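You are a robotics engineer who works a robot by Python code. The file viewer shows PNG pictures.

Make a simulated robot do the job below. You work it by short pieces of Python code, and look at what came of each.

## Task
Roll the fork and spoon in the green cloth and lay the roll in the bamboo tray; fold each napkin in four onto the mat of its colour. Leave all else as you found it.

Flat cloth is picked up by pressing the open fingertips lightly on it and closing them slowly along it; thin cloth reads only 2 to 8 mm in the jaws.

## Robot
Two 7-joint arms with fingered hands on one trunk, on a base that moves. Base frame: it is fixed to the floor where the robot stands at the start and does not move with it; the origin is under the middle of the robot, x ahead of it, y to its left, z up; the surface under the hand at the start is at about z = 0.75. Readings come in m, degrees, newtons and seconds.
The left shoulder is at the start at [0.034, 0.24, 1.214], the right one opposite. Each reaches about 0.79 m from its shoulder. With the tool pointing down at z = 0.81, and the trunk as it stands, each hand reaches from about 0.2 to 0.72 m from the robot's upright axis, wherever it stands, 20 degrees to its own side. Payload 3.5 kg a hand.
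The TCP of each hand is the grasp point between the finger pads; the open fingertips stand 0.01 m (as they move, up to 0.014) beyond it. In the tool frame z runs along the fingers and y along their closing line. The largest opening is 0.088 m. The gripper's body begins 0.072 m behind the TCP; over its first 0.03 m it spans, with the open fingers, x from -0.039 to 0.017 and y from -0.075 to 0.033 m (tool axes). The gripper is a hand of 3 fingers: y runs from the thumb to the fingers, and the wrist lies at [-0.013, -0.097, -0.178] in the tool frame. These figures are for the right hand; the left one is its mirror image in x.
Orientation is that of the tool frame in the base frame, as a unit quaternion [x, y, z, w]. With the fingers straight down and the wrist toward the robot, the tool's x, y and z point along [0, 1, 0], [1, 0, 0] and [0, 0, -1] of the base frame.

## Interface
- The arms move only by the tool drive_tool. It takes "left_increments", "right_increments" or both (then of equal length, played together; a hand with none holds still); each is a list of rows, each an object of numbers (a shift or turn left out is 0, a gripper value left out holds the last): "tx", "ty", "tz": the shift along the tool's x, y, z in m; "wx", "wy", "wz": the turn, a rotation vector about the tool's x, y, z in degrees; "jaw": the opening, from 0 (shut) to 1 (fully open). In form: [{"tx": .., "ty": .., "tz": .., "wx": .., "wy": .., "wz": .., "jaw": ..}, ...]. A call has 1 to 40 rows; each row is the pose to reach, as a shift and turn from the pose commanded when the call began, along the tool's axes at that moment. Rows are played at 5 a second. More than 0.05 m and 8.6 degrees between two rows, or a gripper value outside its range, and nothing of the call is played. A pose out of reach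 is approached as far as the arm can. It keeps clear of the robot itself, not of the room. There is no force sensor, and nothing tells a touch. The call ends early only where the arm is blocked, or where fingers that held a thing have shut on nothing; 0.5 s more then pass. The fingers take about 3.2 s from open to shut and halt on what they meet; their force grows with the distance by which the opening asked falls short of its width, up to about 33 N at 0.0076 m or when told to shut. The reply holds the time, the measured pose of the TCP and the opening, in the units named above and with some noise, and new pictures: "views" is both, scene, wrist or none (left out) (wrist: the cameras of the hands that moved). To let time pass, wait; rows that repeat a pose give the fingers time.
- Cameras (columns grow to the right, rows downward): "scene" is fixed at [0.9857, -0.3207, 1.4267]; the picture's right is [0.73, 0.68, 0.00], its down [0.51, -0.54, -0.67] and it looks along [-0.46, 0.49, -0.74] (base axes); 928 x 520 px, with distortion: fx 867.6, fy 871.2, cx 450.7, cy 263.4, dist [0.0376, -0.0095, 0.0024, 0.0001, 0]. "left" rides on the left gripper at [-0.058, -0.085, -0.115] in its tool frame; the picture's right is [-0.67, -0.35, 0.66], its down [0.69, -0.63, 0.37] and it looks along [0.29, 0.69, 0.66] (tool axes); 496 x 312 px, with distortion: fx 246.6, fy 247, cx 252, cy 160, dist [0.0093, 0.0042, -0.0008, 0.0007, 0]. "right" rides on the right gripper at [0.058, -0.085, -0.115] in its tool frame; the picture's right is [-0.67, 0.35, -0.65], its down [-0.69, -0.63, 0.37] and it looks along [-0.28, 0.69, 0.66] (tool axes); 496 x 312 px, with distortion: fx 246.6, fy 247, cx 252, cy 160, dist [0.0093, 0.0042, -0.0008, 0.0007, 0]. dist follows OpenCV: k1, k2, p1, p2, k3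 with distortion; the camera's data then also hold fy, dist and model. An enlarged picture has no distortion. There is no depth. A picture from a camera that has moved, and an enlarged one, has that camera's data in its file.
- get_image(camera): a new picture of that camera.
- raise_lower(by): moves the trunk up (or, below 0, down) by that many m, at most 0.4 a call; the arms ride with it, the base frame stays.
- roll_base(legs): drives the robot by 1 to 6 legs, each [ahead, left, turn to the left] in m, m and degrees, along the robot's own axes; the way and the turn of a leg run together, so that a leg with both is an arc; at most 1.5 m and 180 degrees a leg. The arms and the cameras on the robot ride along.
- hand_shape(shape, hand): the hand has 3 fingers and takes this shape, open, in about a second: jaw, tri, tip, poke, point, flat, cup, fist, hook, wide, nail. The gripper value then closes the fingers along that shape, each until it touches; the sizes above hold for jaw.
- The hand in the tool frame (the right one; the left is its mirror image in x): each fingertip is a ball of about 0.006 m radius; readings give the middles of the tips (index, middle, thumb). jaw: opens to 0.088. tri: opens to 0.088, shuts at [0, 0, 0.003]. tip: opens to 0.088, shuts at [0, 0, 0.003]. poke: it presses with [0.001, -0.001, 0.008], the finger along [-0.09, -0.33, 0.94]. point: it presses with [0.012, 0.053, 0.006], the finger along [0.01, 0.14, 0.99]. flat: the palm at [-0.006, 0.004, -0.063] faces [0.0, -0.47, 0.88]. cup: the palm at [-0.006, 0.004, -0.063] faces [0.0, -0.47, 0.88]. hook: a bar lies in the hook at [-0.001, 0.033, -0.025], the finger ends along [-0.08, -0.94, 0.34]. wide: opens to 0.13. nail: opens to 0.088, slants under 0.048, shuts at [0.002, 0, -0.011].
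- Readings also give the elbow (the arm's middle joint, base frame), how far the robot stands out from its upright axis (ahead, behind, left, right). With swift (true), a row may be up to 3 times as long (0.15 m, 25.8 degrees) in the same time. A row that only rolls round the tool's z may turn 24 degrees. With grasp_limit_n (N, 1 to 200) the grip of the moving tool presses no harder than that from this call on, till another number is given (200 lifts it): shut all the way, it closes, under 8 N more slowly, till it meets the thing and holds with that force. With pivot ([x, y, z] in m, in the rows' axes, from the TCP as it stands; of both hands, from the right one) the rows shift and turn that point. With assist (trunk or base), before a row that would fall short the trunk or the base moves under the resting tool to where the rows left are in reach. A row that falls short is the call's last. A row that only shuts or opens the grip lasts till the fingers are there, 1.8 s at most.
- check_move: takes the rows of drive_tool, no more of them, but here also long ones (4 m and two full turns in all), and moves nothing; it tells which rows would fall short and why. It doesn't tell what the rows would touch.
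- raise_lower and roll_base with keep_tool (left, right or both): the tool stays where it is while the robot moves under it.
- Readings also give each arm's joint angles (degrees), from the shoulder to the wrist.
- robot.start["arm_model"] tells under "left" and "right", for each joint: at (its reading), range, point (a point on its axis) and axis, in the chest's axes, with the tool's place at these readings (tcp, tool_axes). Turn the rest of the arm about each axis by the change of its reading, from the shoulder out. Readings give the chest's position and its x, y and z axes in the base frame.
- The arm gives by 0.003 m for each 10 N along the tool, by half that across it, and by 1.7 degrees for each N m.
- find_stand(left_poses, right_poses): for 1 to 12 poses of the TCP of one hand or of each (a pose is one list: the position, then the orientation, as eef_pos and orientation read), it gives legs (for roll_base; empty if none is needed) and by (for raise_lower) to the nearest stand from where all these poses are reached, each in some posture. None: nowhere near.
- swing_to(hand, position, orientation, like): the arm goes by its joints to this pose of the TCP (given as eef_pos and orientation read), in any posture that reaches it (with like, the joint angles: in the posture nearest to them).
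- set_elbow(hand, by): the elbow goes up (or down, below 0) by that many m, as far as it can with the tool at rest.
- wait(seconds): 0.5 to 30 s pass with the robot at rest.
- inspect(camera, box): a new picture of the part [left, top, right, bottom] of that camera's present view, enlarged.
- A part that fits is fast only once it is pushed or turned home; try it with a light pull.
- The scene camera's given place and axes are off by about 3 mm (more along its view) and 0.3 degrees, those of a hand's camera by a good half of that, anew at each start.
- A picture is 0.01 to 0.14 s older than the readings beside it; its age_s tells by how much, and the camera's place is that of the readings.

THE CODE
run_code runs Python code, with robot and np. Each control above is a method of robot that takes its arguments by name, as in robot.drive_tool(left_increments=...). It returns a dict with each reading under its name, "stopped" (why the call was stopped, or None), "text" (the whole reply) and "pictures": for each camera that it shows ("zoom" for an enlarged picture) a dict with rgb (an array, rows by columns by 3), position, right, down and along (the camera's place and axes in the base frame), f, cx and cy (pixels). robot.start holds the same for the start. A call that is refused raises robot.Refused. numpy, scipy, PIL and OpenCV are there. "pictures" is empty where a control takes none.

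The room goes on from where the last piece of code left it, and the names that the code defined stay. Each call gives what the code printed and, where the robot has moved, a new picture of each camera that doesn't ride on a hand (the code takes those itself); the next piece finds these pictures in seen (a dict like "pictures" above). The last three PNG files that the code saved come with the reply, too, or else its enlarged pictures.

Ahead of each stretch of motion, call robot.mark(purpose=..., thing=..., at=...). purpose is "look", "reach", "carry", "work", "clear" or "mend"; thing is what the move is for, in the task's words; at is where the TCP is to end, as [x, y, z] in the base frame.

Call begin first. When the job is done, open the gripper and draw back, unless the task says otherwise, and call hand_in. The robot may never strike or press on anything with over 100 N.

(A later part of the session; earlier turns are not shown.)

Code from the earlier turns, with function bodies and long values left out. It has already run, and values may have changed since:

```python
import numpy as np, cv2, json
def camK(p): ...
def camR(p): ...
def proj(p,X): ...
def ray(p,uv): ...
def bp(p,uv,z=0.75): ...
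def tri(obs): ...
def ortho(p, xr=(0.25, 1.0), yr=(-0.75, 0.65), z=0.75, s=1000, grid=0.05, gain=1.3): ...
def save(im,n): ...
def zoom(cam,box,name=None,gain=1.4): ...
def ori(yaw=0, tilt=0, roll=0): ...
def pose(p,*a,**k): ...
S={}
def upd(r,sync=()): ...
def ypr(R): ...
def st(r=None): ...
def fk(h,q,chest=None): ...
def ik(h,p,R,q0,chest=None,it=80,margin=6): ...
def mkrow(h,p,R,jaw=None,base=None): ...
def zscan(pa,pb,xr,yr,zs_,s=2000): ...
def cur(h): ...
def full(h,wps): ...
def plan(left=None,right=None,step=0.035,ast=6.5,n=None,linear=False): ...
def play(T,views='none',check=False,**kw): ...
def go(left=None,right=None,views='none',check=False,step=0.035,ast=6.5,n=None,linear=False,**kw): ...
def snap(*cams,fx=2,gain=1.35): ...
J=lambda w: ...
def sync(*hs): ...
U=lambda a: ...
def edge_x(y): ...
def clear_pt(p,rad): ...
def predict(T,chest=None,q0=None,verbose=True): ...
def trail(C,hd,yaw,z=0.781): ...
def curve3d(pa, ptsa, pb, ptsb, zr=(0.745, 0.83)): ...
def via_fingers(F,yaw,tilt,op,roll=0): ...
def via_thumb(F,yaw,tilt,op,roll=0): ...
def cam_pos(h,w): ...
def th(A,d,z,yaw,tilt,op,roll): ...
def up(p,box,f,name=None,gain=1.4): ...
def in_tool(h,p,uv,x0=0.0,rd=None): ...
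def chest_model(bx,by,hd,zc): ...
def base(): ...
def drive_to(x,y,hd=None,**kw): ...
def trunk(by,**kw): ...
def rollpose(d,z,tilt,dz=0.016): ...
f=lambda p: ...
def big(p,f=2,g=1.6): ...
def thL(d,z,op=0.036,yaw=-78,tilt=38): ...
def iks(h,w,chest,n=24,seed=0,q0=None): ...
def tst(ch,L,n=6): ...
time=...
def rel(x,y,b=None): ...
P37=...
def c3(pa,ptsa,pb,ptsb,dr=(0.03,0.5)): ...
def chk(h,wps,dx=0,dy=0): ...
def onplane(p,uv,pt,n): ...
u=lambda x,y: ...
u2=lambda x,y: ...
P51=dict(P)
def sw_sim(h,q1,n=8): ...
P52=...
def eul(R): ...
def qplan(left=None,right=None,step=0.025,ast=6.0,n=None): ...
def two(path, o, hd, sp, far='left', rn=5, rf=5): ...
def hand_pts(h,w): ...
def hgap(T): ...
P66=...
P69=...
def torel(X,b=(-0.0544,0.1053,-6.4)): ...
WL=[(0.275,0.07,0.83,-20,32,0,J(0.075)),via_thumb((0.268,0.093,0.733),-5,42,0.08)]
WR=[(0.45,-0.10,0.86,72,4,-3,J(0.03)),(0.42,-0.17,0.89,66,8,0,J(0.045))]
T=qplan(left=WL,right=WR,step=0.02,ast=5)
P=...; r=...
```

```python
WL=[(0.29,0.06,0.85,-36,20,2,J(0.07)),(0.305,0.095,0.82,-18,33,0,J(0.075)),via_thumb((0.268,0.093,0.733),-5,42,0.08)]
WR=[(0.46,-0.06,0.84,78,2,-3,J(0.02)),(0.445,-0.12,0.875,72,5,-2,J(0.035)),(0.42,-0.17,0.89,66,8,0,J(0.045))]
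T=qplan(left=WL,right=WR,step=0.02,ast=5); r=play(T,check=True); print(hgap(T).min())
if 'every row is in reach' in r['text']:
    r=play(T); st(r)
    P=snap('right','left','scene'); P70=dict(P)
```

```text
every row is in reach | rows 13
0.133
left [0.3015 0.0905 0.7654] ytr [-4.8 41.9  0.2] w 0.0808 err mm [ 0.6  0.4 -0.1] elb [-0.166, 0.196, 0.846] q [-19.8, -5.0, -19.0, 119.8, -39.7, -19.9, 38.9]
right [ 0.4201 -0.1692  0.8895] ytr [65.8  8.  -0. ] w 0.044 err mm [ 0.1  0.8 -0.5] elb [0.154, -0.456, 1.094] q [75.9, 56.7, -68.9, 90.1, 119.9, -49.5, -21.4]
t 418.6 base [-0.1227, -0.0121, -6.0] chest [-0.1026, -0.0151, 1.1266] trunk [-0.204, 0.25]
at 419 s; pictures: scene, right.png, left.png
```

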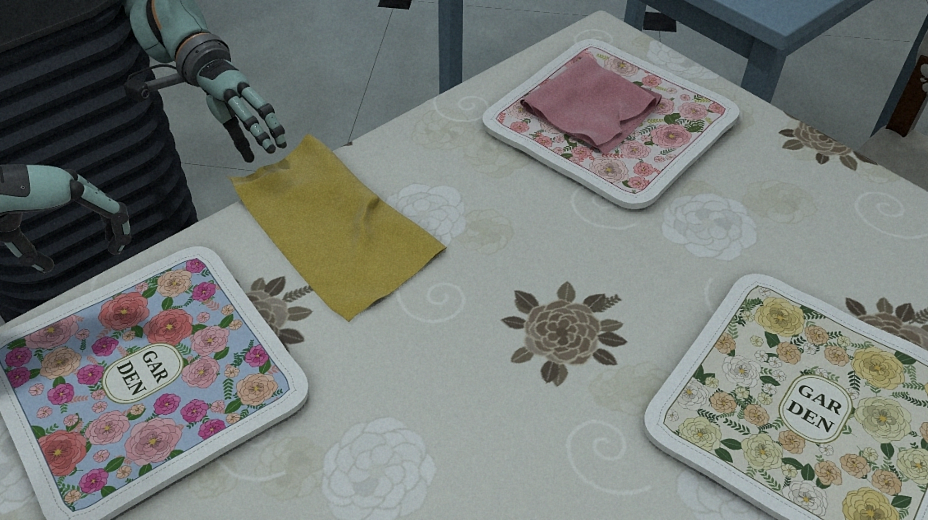

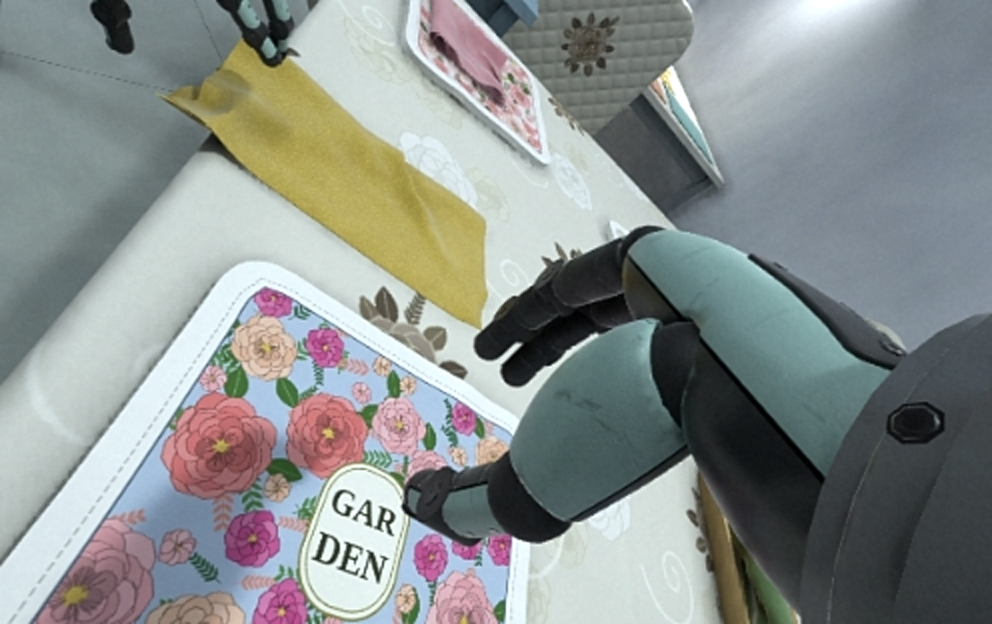

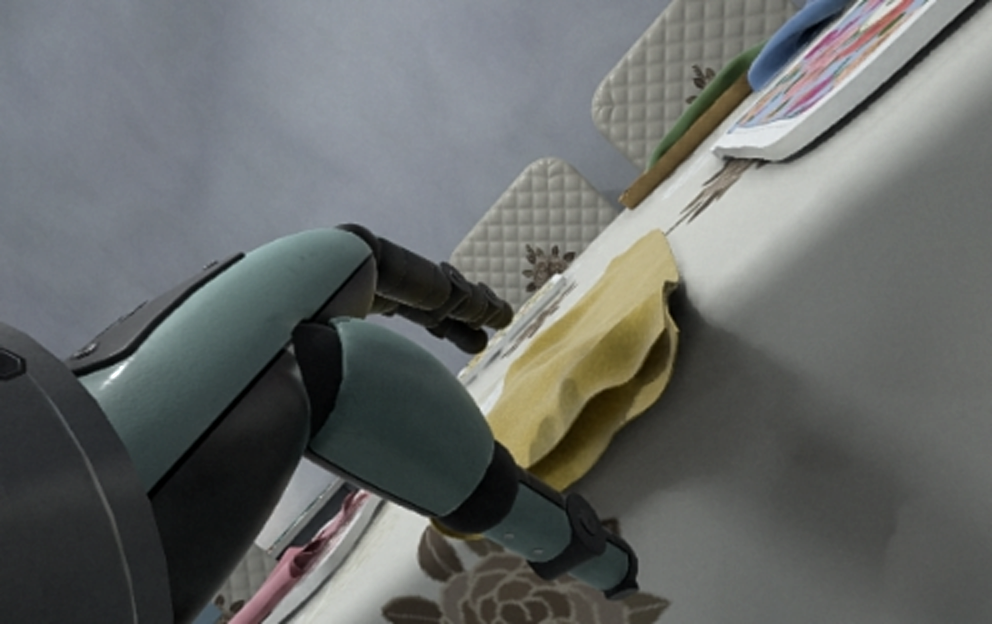

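```python
print('bottom'); c3(P70['left'],np.array([(677,330),(665,385),(625,425),(590,470)])/2,P69['left'],np.array([(810,330),(806,385),(780,440),(760,490),(735,545),(710,578)])/2,dr=(0.1,0.3))
print('top'); c3(P70['left'],np.array([(665,330),(632,378),(590,398),(560,440),(530,468)])/2,P69['left'],np.array([(790,335),(775,370),(758,395),(755,430),(735,500),(705,530),(685,550)])/2,dr=(0.1,0.3))
print([bp(P['right'],np.array(u)/2,0.748).round(4) for u in [(205,145),(120,235),(310,10)]])
z2=zoom('scene',(200,110,380,240),'zs.png',1.7)
```

```text
bottom
[338. 165.] [0.298  0.0423 0.7533] 0.2
[332. 192.] [0.3021 0.0559 0.7426] 0.0
[312. 212.] [0.3044 0.0733 0.7409] 0.1
[295. 235.] [0.3131 0.0942 0.7344] 0.1
top
[332. 165.] [0.3059 0.0446 0.7535] 0.2
[316. 189.] [0.315  0.0626 0.7469] 0.0
[295. 199.] [0.3141 0.0767 0.7518] 0.1
[280. 220.] [0.3149 0.0944 0.7481] 0.2
[265. 234.] [0.3156 0.1093 0.7479] 0.1
[array([0.3288, 0.0301, 0.748 ]), array([ 0.3161, -0.0554,  0.748 ]), array([0.3504, 0.2534, 0.748 ])]
at 419 s; pictures: zs.png
```

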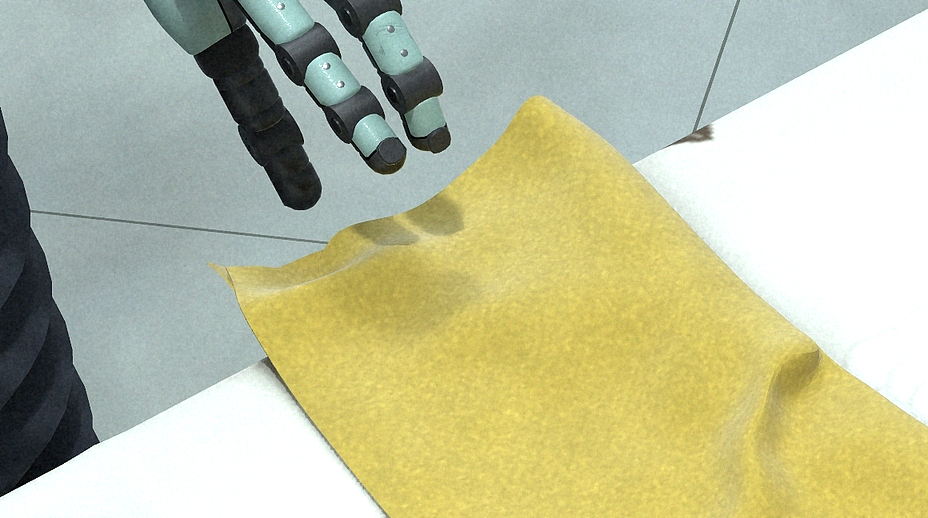

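```python
yy=0.093
WL=[via_thumb((0.292,yy,0.720),-5,42,0.082),via_thumb((0.320,yy,0.721),-5,42,0.08),via_thumb((0.323,yy,0.750),-5,42,0.058),via_thumb((0.328,yy,0.768),-5,42,0.028),via_thumb((0.328,yy,0.776),-5,42,0.0),via_thumb((0.328,yy,0.776),-5,42,0.0),(0.345,yy-0.001,0.812,-5,37,0,0)]
T=plan(left=WL,n=[3,3,6,6,6,4,4]); r=play(T,check=True)
if 'every row is in reach' in r['text']:
    robot.mark(purpose='reach',thing='yellow napkin',at=list(WL[4][:3]))
    r=play(T,grasp_limit_n=12); st(r)
    P=snap('right','left','scene'); P71=dict(P)
    z1=zoom('left',(215,160,385,300),'zl.png',2.0)
```

```text
every row is in reach | rows 32
left [0.3464 0.0937 0.812 ] ytr [-4.9 37.1  0.1] w 0.0 err mm [1.4 1.7 0. ] elb [-0.067, 0.282, 0.826] q [-1.5, 13.5, -25.4, 126.2, -20.2, -54.8, 55.7]
right [ 0.4204 -0.1688  0.8894] ytr [65.8  8.  -0. ] w 0.044 err mm [ 0.4  1.2 -0.6] elb [0.154, -0.457, 1.094] q [76.0, 56.8, -68.9, 90.3, 119.8, -49.4, -21.2]
t 426.0 base [-0.1227, -0.0121, -6.0] chest [-0.1018, -0.0147, 1.1261] trunk [-0.204, 0.25]
at 426 s; pictures: scene, right.png, left.png, zl.png
```

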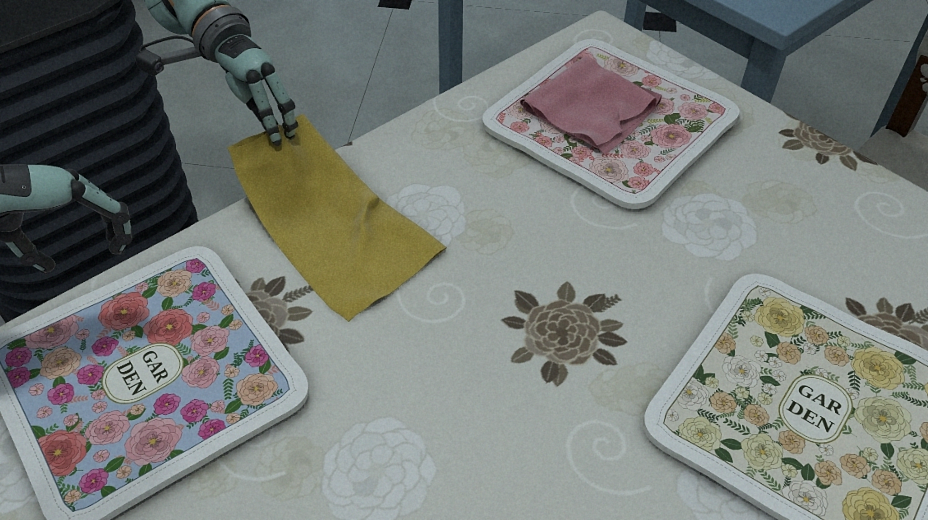

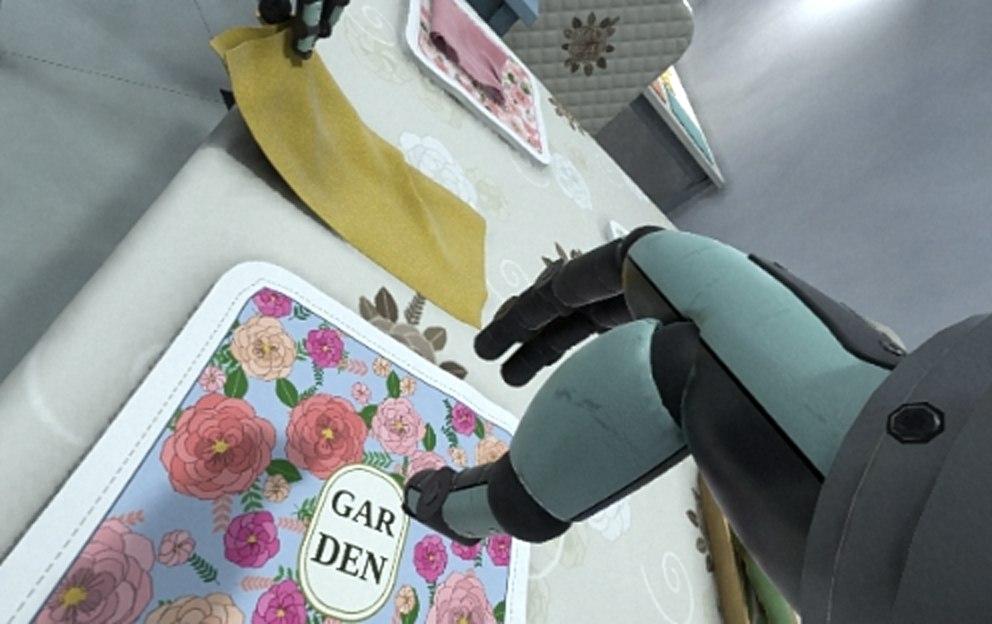

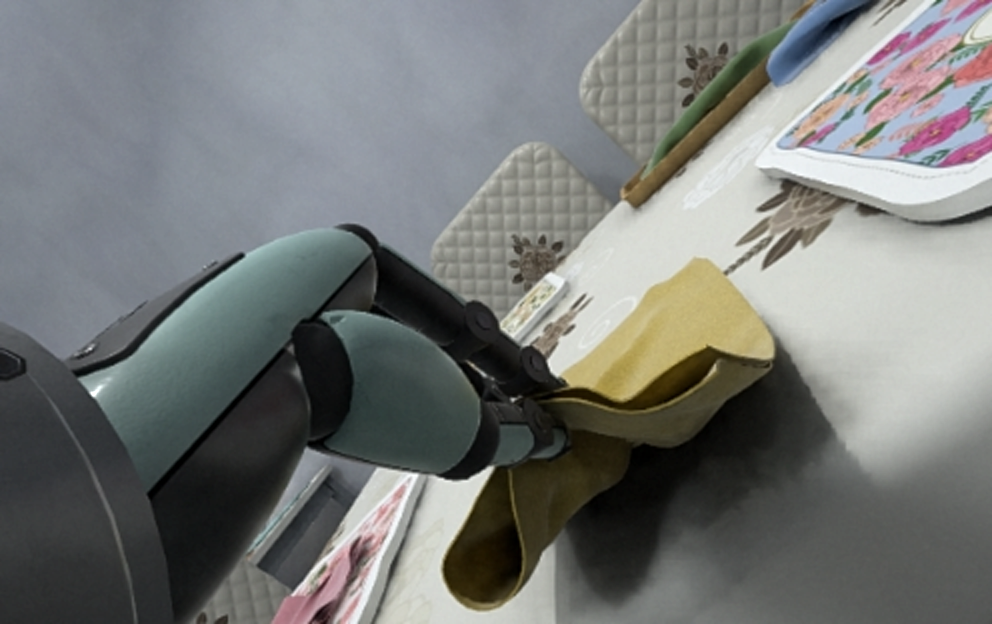

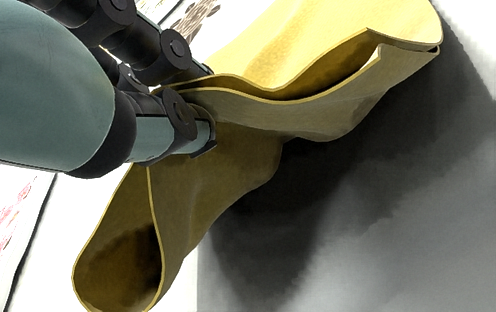

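```python
WL=[(0.42,0.088,0.915,-5,30,0,0),(0.515,0.10,0.995,-2,25,0,0),(0.585,0.17,1.035,5,25,0,0)]
WR=[(0.44,-0.22,0.92,55,10,0),(0.455,-0.28,0.95,40,15,0),(0.46,-0.33,0.97,28,20,0)]
T=qplan(left=WL,right=WR,step=0.02,ast=5); q=predict(T); r=play(T,check=True)
def lay(path,o,hd,h='left'):
    return [(*(np.array(o)+w[0]*U(hd)),w[1],hd,w[2],0,w[3] if len(w)>3 else 0) for w in path]
Oy=np.array([0.933,0.216])-0.075*U(6)
path=[(-0.04,1.02,28),(-0.01,0.985,30),(0.03,0.972,33),(0.08,0.94,38),(0.125,0.875,42),(0.10,0.835,40),(0.06,0.81,38),(0.03,0.783,36)]
for zc in (0.98,1.0,1.02):
    ch=chest_model(0.083,0.0,-8,zc); q0={'left':ik('left',(0.79,0.17,1.035),ori(3,25,0),q['left'],ch)[0],'right':ik('right',(0.66,-0.33,0.97),ori(26,20,0),q['right'],ch)[0]}
    W=np.array(lay(path,Oy,6)); predict({'left':W,'right':np.array([(0.66,-0.33,0.97,26,20,0,0)])},ch,q0)
print(robot.find_stand(left_poses=[[*map(float,w[:3]),*map(float,ori(*w[3:6]).as_quat())] for w in W])['text'])
```

```text
left min clear 0.163 row 15 elb [0.196 0.193 0.918] ikerr 0.0000 elbow angle 93..129 qend [ 58.  14.   8.  93.  24. -97.  43.] elb end [0.225 0.218 0.952]
right min clear 0.251 row 0 elb [ 0.153 -0.461  1.095] ikerr 0.0003 elbow angle 90..98 qend [ 76.  80. -70.  98.  98. -27.  10.] elb end [ 0.071 -0.524  1.151]
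every row is in reach | rows 20
left min clear -0.056 row 7 elb [0.455 0.272 0.745] ikerr 0.0001 elbow angle 65..102 qend [ 52.  24.   5.  90.  10. -62.  42.] elb end [0.455 0.272 0.745]
right min clear 0.241 row 0 elb [ 0.277 -0.537  1.057] ikerr 0.0000 elbow angle 111..111 qend [ 98.  96. -60. 111. 112. -48.  23.] elb end [ 0.277 -0.537  1.057]
left min clear -0.051 row 7 elb [0.446 0.27  0.765] ikerr 0.0001 elbow angle 60..102 qend [ 50.  23.   5.  86.   7. -57.  42.] elb end [0.446 0.27  0.765]
right min clear 0.256 row 0 elb [ 0.274 -0.535  1.072] ikerr 0.0000 elbow angle 110..110 qend [ 95.  95. -62. 110. 109. -44.  21.] elb end [ 0.274 -0.535  1.072]
left min clear -0.030 row 7 elb [0.438 0.268 0.786] ikerr 0.0002 elbow angle 54..101 qend [ 49.  22.   4.  81.   4. -52.  42.] elb end [0.438 0.268 0.786]
right min clear 0.271 row 0 elb [ 0.271 -0.534  1.087] ikerr 0.0001 elbow angle 109..109 qend [ 92.  93. -64. 109. 106. -41.  20.] elb end [ 0.271 -0.534  1.087]
legs: [[0.225, 0.0, 0.0], [0.0, 0.0, -15.0]]
by: -0.2
at 426 s; pictures: scene
```

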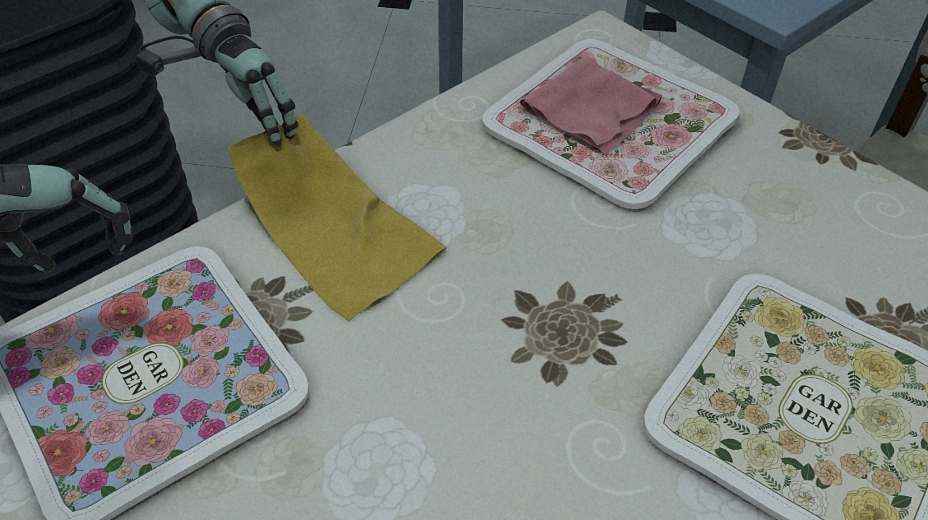

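```python
for zc in (1.04,1.06,1.08,1.10):
  for seed in ([58,14,8,93,24,-97,43],[80,45,-55,93,30,-85,110]):
    ch=chest_model(0.083,0.0,-8,zc); q0={'left':ik('left',(0.79,0.17,1.035),ori(3,25,0),seed,ch)[0]}
    W=np.array(lay(path,Oy,6)); print(zc,end=' '); predict({'left':W},ch,q0)
```

```text
1.04 left min clear -0.007 row 7 elb [0.431 0.265 0.809] ikerr 0.0001 elbow angle 46..99 qend [ 49.  21.   3.  75.   0. -47.  43.] elb end [0.431 0.265 0.809]
1.04 left min clear 0.065 row 7 elb [0.468 0.363 0.908] ikerr 0.0003 elbow angle 47..100 qend [ 60.  51. -46.  76.   8. -53.  94.] elb end [0.468 0.363 0.908]
1.06 left min clear 0.017 row 7 elb [0.426 0.26  0.833] ikerr 0.0002 elbow angle 36..98 qend [ 49.  20.   2.  69.  -4. -41.  44.] elb end [0.426 0.26  0.833]
1.06 left min clear 0.065 row 7 elb [0.463 0.35  0.922] ikerr 0.0002 elbow angle 37..99 qend [ 60.  47. -48.  70.   4. -49.  96.] elb end [0.463 0.35  0.922]
1.08 left min clear 0.042 row 7 elb [0.422 0.253 0.858] ikerr 0.0003 elbow angle 18..96 qend [ 49.  18.   3.  62.  -9. -35.  45.] elb end [0.422 0.253 0.858]
1.08 left min clear 0.065 row 7 elb [0.458 0.335 0.936] ikerr 0.0003 elbow angle 18..97 qend [ 59.  44. -49.  63.  -1. -45.  98.] elb end [0.458 0.335 0.936]
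1.1 left min clear 0.065 row 7 elb [0.42  0.239 0.884] ikerr 0.0122 elbow angle 11..94 qend [ 50.  16.   6.  55. -16. -28.  43.] elb end [0.42  0.239 0.884]
1.1 left min clear 0.065 row 7 elb [0.441 0.305 0.924] ikerr 0.0124 elbow angle 11..95 qend [ 54.  34. -33.  55. -10. -37.  85.] elb end [0.441 0.305 0.924]
at 426 s; pictures: none, as the robot has not moved
```

```python
robot.mark(purpose='carry',thing='yellow napkin',at=[0.79,0.17,1.035])
r=play(T); st(r)
P=snap('left','scene'); P72=dict(P)
save(big(P['scene'],1.2,1.4),'scene1.png')
r=drive_to(0.080,0.0,-8); st(r)
r=trunk(-0.066,keep_tool='both'); st(r)
time.sleep(1.5)
P=snap('right','left','scene'); P73=dict(P)
```

```text
left [0.5861 0.1713 1.0357] ytr [ 4.9 25.3 -0. ] w 0.0 err mm [1.1 1.3 0.7] elb [0.226, 0.249, 0.959] q [57.6, 20.4, 2.4, 93.4, 29.6, -97.5, 49.4]
right [ 0.4599 -0.3292  0.9701] ytr [28.2 20.1  0.1] w 0.044 err mm [-0.1  0.8  0.1] elb [0.068, -0.524, 1.154] q [76.2, 80.6, -70.7, 98.6, 97.9, -26.6, 9.6]
t 430.7 base [-0.1227, -0.0121, -6.0] chest [-0.1009, -0.0152, 1.1262] trunk [-0.204, 0.25]
left [0.7903 0.1602 1.0354] ytr [ 2.8 25.1  0.1] w 0.0 err mm [0. 0. 0.] elb [0.433, 0.25, 0.959] q [57.7, 20.3, 2.5, 93.4, 29.8, -97.9, 49.4]
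right [ 0.6473 -0.3353  0.9698] ytr [26.3 20.   0.1] w 0.044 err mm [0. 0. 0.] elb [0.248, -0.516, 1.154] q [76.2, 80.5, -70.6, 98.5, 98.0, -26.7, 9.5]
t 435.0 base [0.0732, 0.0016, -7.7] chest [0.0977, -0.0019, 1.1262] trunk [-0.204, 0.25]
left [0.7895 0.1601 1.0367] ytr [ 2.8 25.1 -0. ] w 0.0 err mm [0. 0. 0.] elb [0.483, 0.223, 0.914] q [70.8, 19.7, 9.3, 99.0, 36.7, -116.1, 51.3]
right [ 0.6464 -0.3353  0.9706] ytr [26.2 20.1  0. ] w 0.044 err mm [0. 0. 0.] elb [0.248, -0.527, 1.111] q [86.8, 90.0, -66.0, 106.0, 104.4, -36.1, 15.1]
t 437.2 base [0.0731, 0.0016, -7.7] chest [0.1259, -0.0058, 1.0534] trunk [-0.138, 0.316]
at 438 s; pictures: scene, scene1.png, right.png, left.png
```

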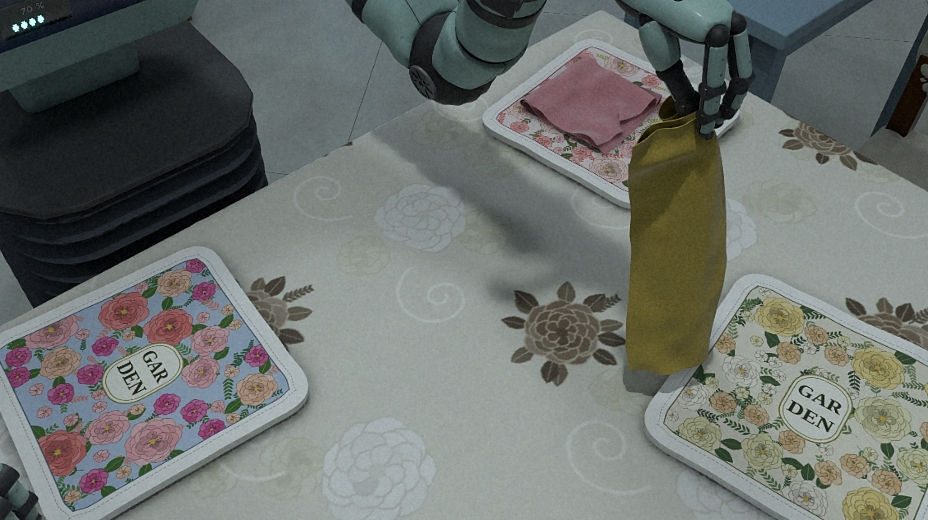

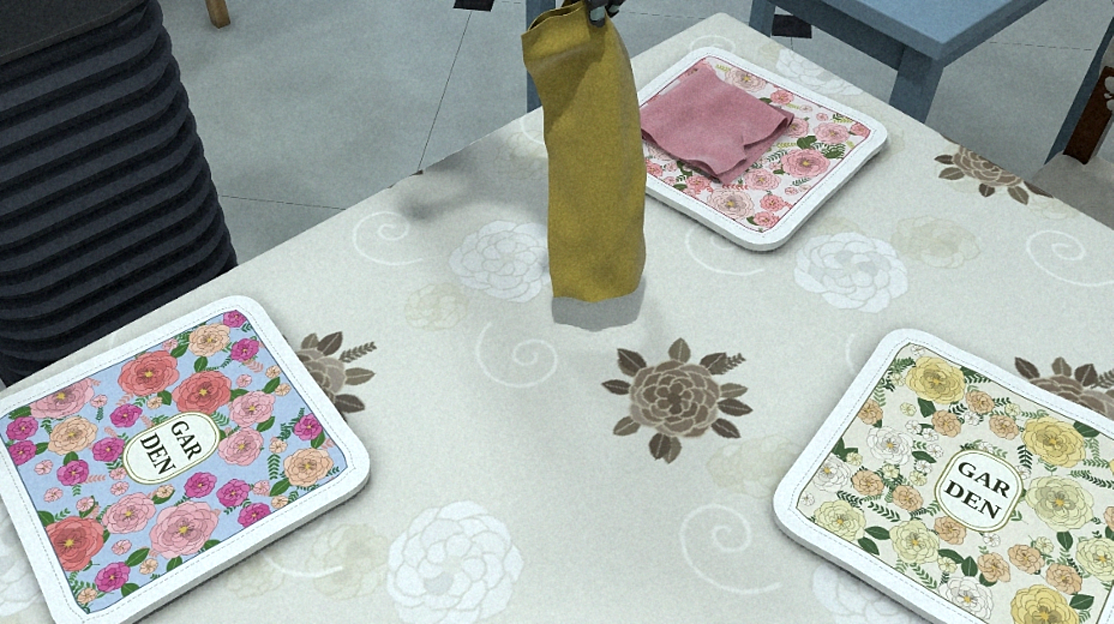

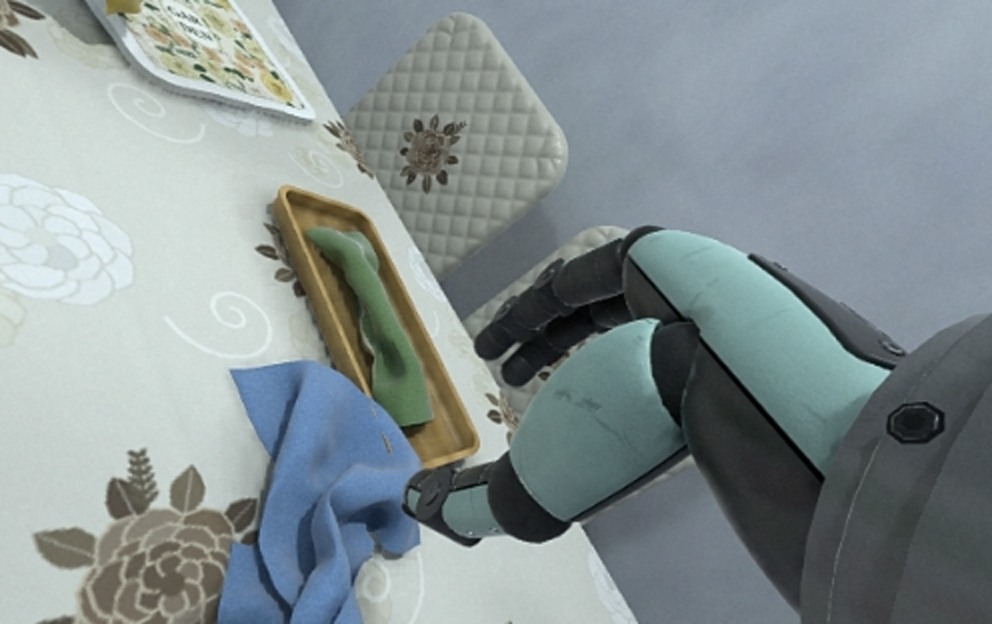

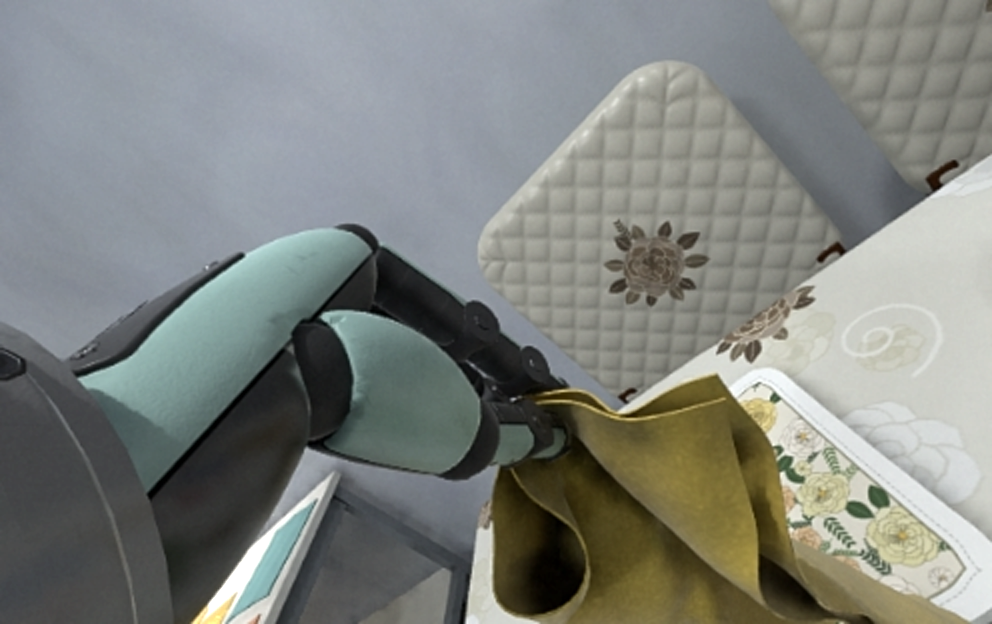

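```python
r=upd(robot.set_elbow(hand='left',by=0.12),('left',)); st(r)
P=snap('right','left','scene'); P74=dict(P)
zs=zoom('scene',(560,80,800,400),'zs.png',2.2)
z3=zoom('right',(30,0,130,40),'zr.png',1.6)
W=np.array(lay(path,Oy,6)); predict({'left':W});
```

```text
left [0.7897 0.1605 1.0354] ytr [ 3.  25.1  0.1] w 0.0 err mm [0. 0. 0.] elb [0.472, 0.376, 1.032] q [79.4, 59.9, -34.1, 99.5, 63.7, -98.6, 84.6]
right [ 0.6468 -0.3348  0.9695] ytr [26.2 20.  -0.1] w 0.044 err mm [ 0.4  0.5 -1.1] elb [0.248, -0.527, 1.112] q [86.5, 89.7, -66.1, 105.8, 104.3, -35.8, 15.0]
t 439.6 base [0.0731, 0.0015, -7.7] chest [0.1254, -0.0054, 1.0546] trunk [-0.138, 0.316]
left min clear 0.065 row 7 elb [0.451 0.335 0.9  ] ikerr 0.0003 elbow angle 26..95 qend [ 59.  42. -38.  66.   3. -46.  86.] elb end [0.451 0.335 0.9  ]
at 440 s; pictures: scene, left.png, zs.png, zr.png
```

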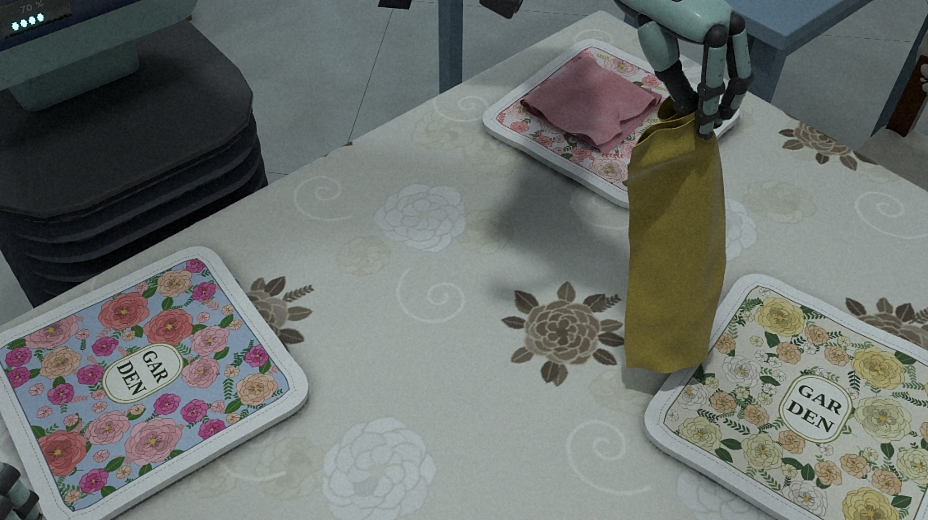

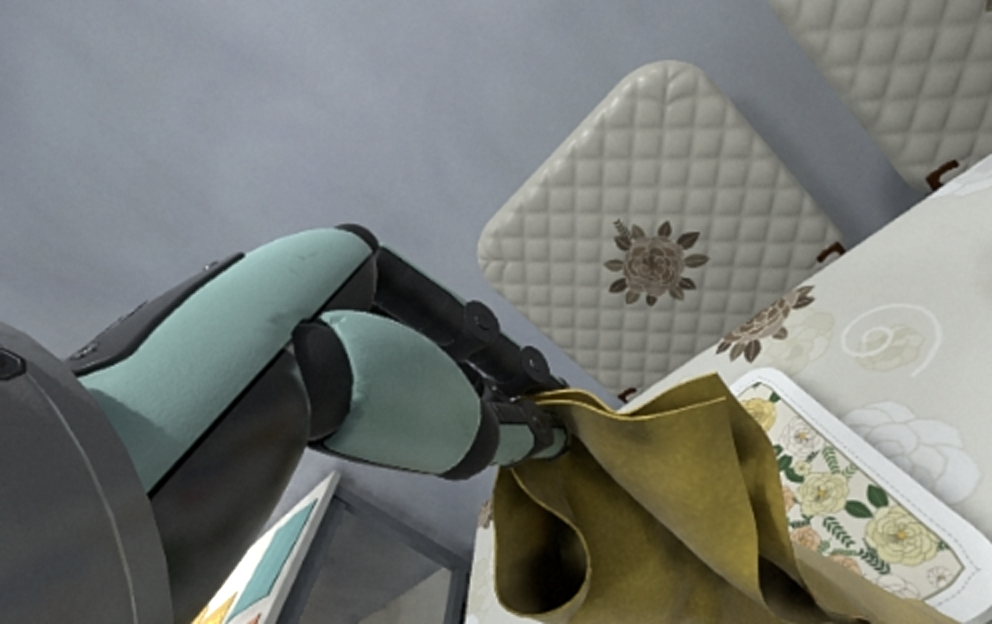

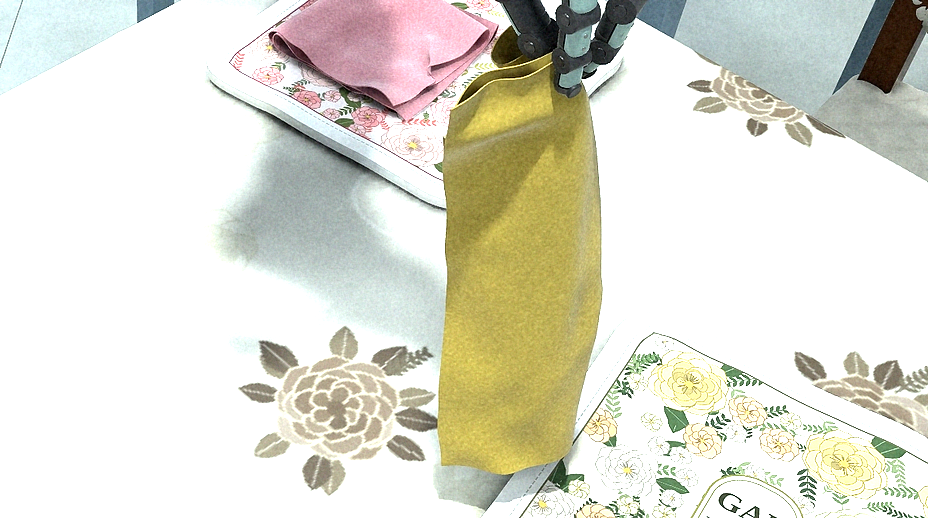

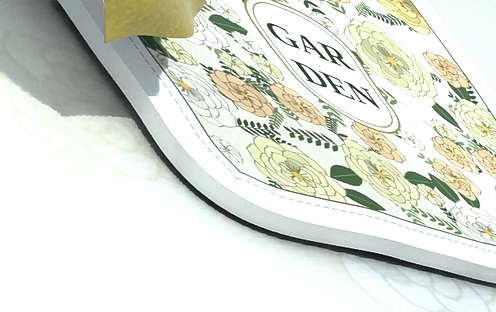

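```python
print(tri([(zs,(441,465)),(z3,(110,39))]),tri([(zs,(510,473)),(z3,(190,37))]))
WL=lay([(-0.022,1.003,26),(0.005,0.982,28),(0.042,0.968,32),(0.085,0.935,37),(0.122,0.872,42)],Oy,6)
T=plan(left=WL,step=0.012); predict(T); r=play(T,check=True)
if 'every row is in reach' in r['text']:
    robot.mark(purpose='carry',thing='yellow napkin',at=list(WL[-1][:3]))
    r=play(T); st(r)
    P=snap('right','left','scene'); P75=dict(P)
    zs=zoom('scene',(640,230,928,520),'zs.png',1.8)
```

```text
(array([0.7927, 0.1139, 0.7879]), [2.23998173887329, 4.783699002721385]) (array([0.8244, 0.1327, 0.7903]), [3.7602392214493725, 7.316193033982881])
left min clear 0.134 row 25 elb [0.507 0.258 0.977] ikerr 0.0003 elbow angle 29..98 qend [ 81.  35. -43.  29.  -3. -24.  80.] elb end [0.507 0.258 0.977]
every row is in reach | rows 26
left [0.9824 0.2195 0.8714] ytr [ 5.8 41.7 -0.2] w 0.0 err mm [ 2.7 -1.4 -0.6] elb [0.505, 0.255, 0.979] q [81.2, 34.3, -40.9, 28.1, -2.4, -23.3, 77.2]
right [ 0.6469 -0.335   0.9695] ytr [26.2 20.  -0.1] w 0.044 err mm [ 0.5  0.3 -1.1] elb [0.248, -0.527, 1.112] q [86.5, 89.8, -66.1, 105.9, 104.2, -35.8, 15.1]
t 445.4 base [0.0731, 0.0016, -7.7] chest [0.1261, -0.0056, 1.0545] trunk [-0.138, 0.316]
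at 446 s; pictures: scene, right.png, left.png, zs.png
```

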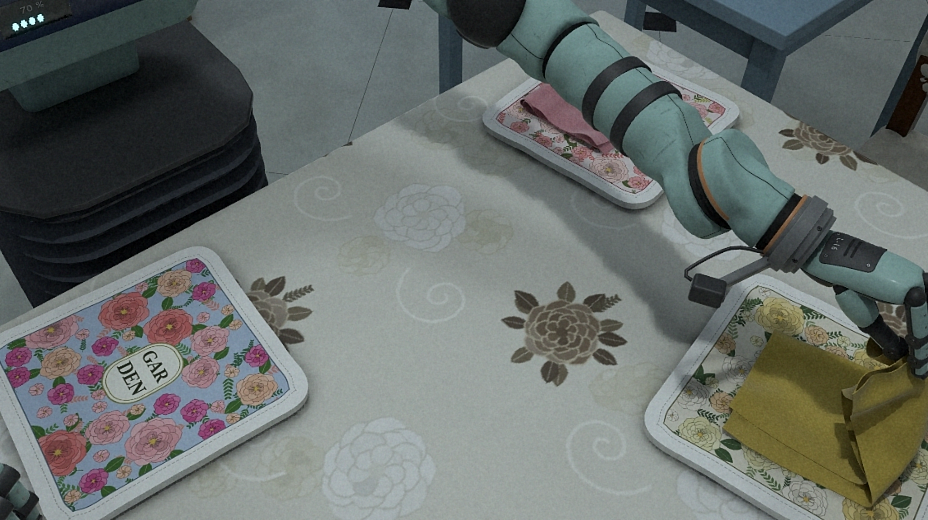

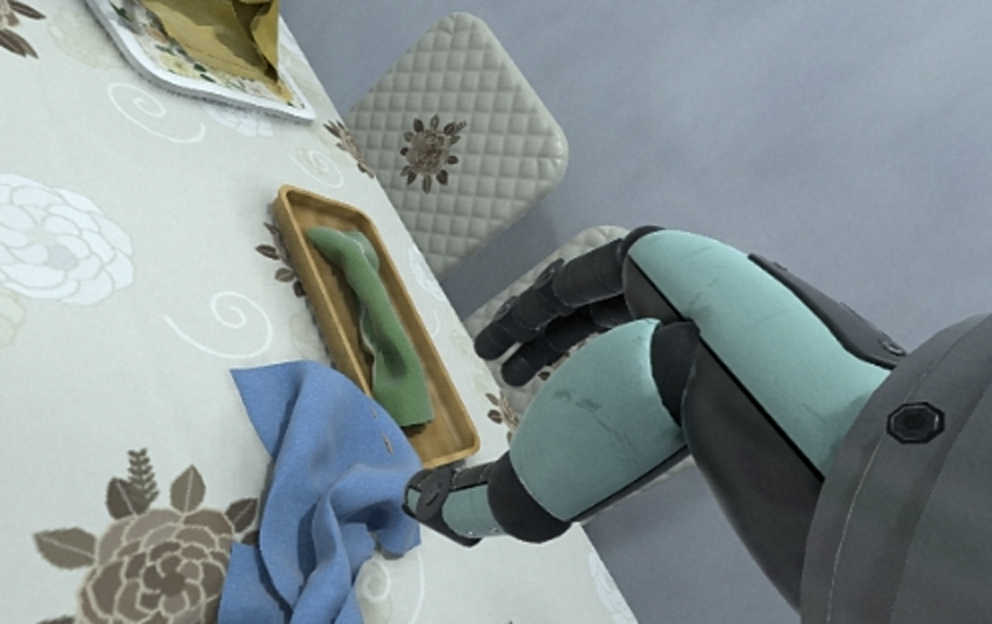

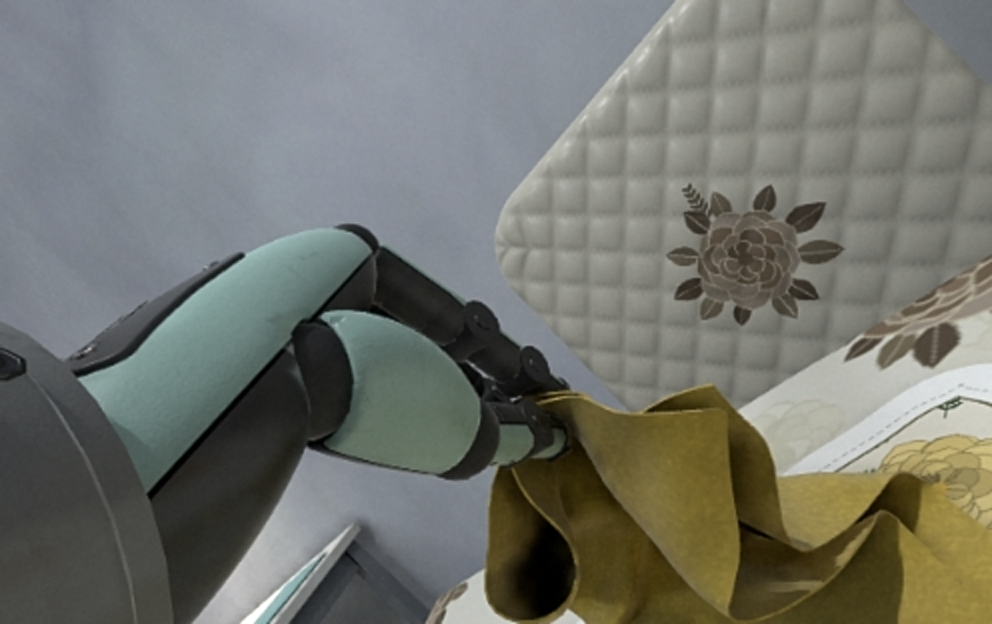

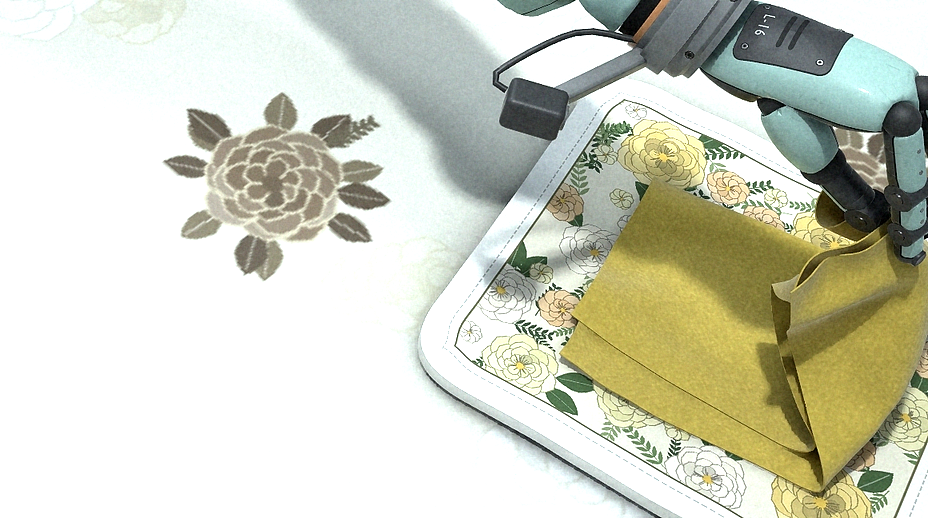

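```python
def uv_(X): d=np.array(X[:2])-Oy; return np.array([d@U(6),d@U(96),X[2]]).round(4)
for uv,z in [((560,356),0.761),((573,317),0.763),((650,183),0.764),((820,490),0.765),((812,452),0.767),((700,424),0.761),((760,222),0.765)]: print(uv,uv_(bp(zs,uv,z)))
print('top corners',uv_(tri([(zs,(775,288)),(P['left'],(722/2,408/2))])[0]),uv_(tri([(zs,(790,300)),(P['left'],(712/2,385/2))])[0]),'tcp',uv_(S['left_eef_pos']))
```

```text
(560, 356) [ 0.0172 -0.0731  0.761 ]
(573, 317) [ 0.0127 -0.05    0.763 ]
(650, 183) [0.0092 0.0513 0.764 ]
(820, 490) [ 0.1427 -0.0691  0.765 ]
(812, 452) [ 0.1329 -0.054   0.767 ]
(700, 424) [ 0.0861 -0.0672  0.761 ]
(760, 222) [0.0653 0.0609 0.765 ]
top corners [ 0.0846 -0.0482  0.8526] [ 0.0922 -0.0501  0.8537] tcp [ 0.1245 -0.0017  0.8714]
at 446 s; pictures: none, as the robot has not moved
```

```python
Oy2=Oy-0.005*U(96)
WL=lay([(0.092,0.851,40),(0.06,0.823,36)],Oy2,6)
T=plan(left=WL,step=0.01); predict(T); r=play(T,check=True)
if 'every row is in reach' in r['text']:
    robot.mark(purpose='work',thing='yellow napkin',at=list(WL[-1][:3]))
    r=play(T); st(r)
    P=snap('right','left','scene'); P76=dict(P)
    zs=zoom('scene',(680,280,928,520),'zs.png',1.8)
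```

```text
left min clear 0.105 row 8 elb [0.473 0.318 0.924] ikerr 0.0002 elbow angle 36..59 qend [ 66.  41. -37.  59.   8. -44.  78.] elb end [0.473 0.318 0.924]
every row is in reach | rows 9
left [0.9189 0.2089 0.822 ] ytr [ 6.  35.9  0. ] w 0.0 err mm [ 0.3 -0.6 -1. ] elb [0.471, 0.322, 0.929] q [66.3, 42.5, -39.3, 59.9, 9.5, -45.0, 79.9]
right [ 0.647  -0.3349  0.9694] ytr [26.2 20.  -0.1] w 0.044 err mm [ 0.6  0.4 -1.2] elb [0.248, -0.527, 1.111] q [86.7, 89.9, -66.0, 105.9, 104.4, -36.0, 15.1]
t 448.0 base [0.0731, 0.0016, -7.7] chest [0.1263, -0.0054, 1.0534] trunk [-0.138, 0.316]
at 448 s; pictures: scene, right.png, left.png, zs.png
```

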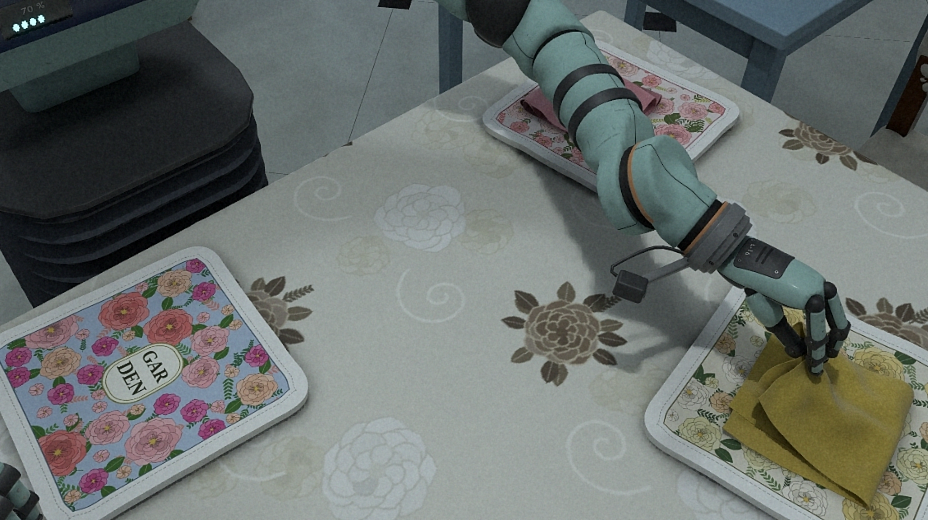

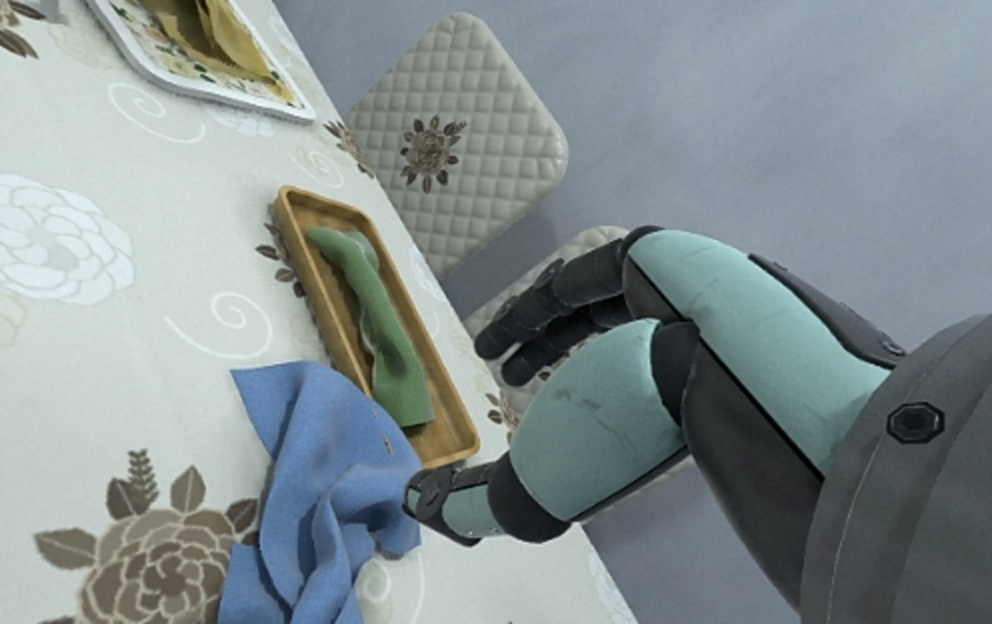

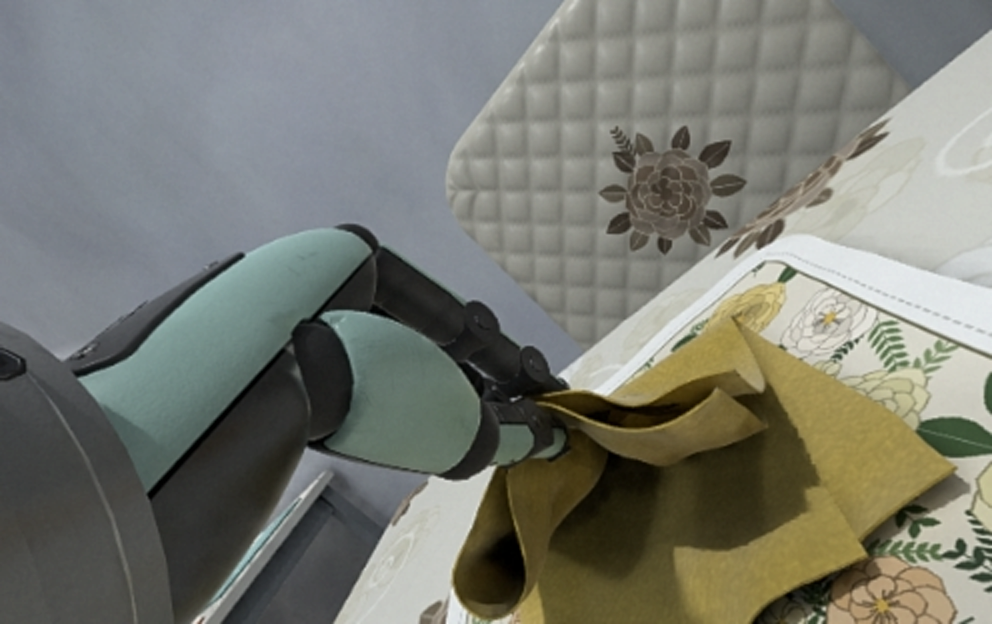

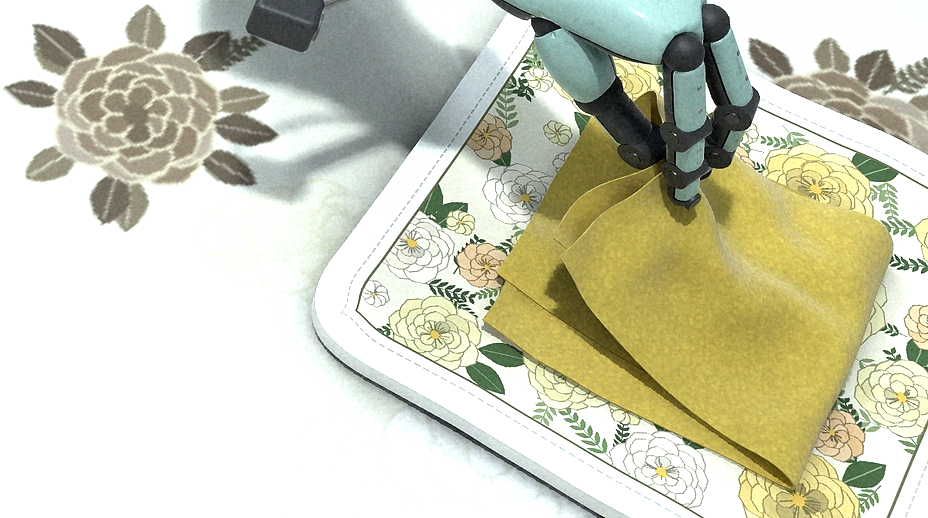

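```python
print(uv_(bp(zs,(795,487),0.766)),uv_(bp(zs,(890,240),0.772)))
WL=lay([(0.043,0.80,37),(0.034,0.787,38),(0.031,0.788,38,J(0.012)),(0.018,0.797,36,J(0.04)),(0.006,0.82,32,J(0.05)),(-0.005,0.88,22,J(0.05))],Oy2,6)
T=plan(left=WL,n=[3,2,4,6,3,3],step=0.02); predict(T); r=play(T,check=True)
if 'every row is in reach' in r['text']:
    r=play({'left':T['left'][:5]})
    robot.mark(purpose='clear',thing='yellow napkin',at=list(WL[-1][:3]))
    r=play({'left':T['left'][5:]}); st(r)
    P=snap('right','left','scene'); P77=dict(P)
    zs=zoom('scene',(680,280,928,520),'zs.png',1.8)
```

```text
[ 0.1421 -0.0713  0.766 ] [0.1343 0.0564 0.772 ]
left min clear 0.062 row 5 elb [0.452 0.331 0.897] ikerr 0.0003 elbow angle 61..81 qend [ 66.  51. -33.  81.  43. -74.  73.] elb end [0.466 0.36  0.952]
every row is in reach | rows 22
left [0.8542 0.2023 0.8797] ytr [ 5.7 22.1 -0. ] w 0.0491 err mm [ 0.2 -0.4 -0.3] elb [0.463, 0.363, 0.955] q [66.2, 51.5, -33.9, 81.6, 43.1, -74.0, 73.0]
right [ 0.6471 -0.3348  0.9693] ytr [26.2 20.  -0.1] w 0.044 err mm [ 0.7  0.5 -1.3] elb [0.248, -0.527, 1.111] q [86.7, 89.9, -66.0, 105.9, 104.4, -36.0, 15.1]
t 454.2 base [0.0731, 0.0016, -7.7] chest [0.1263, -0.0054, 1.0534] trunk [-0.138, 0.316]
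at 454 s; pictures: scene, right.png, left.png, zs.png
```

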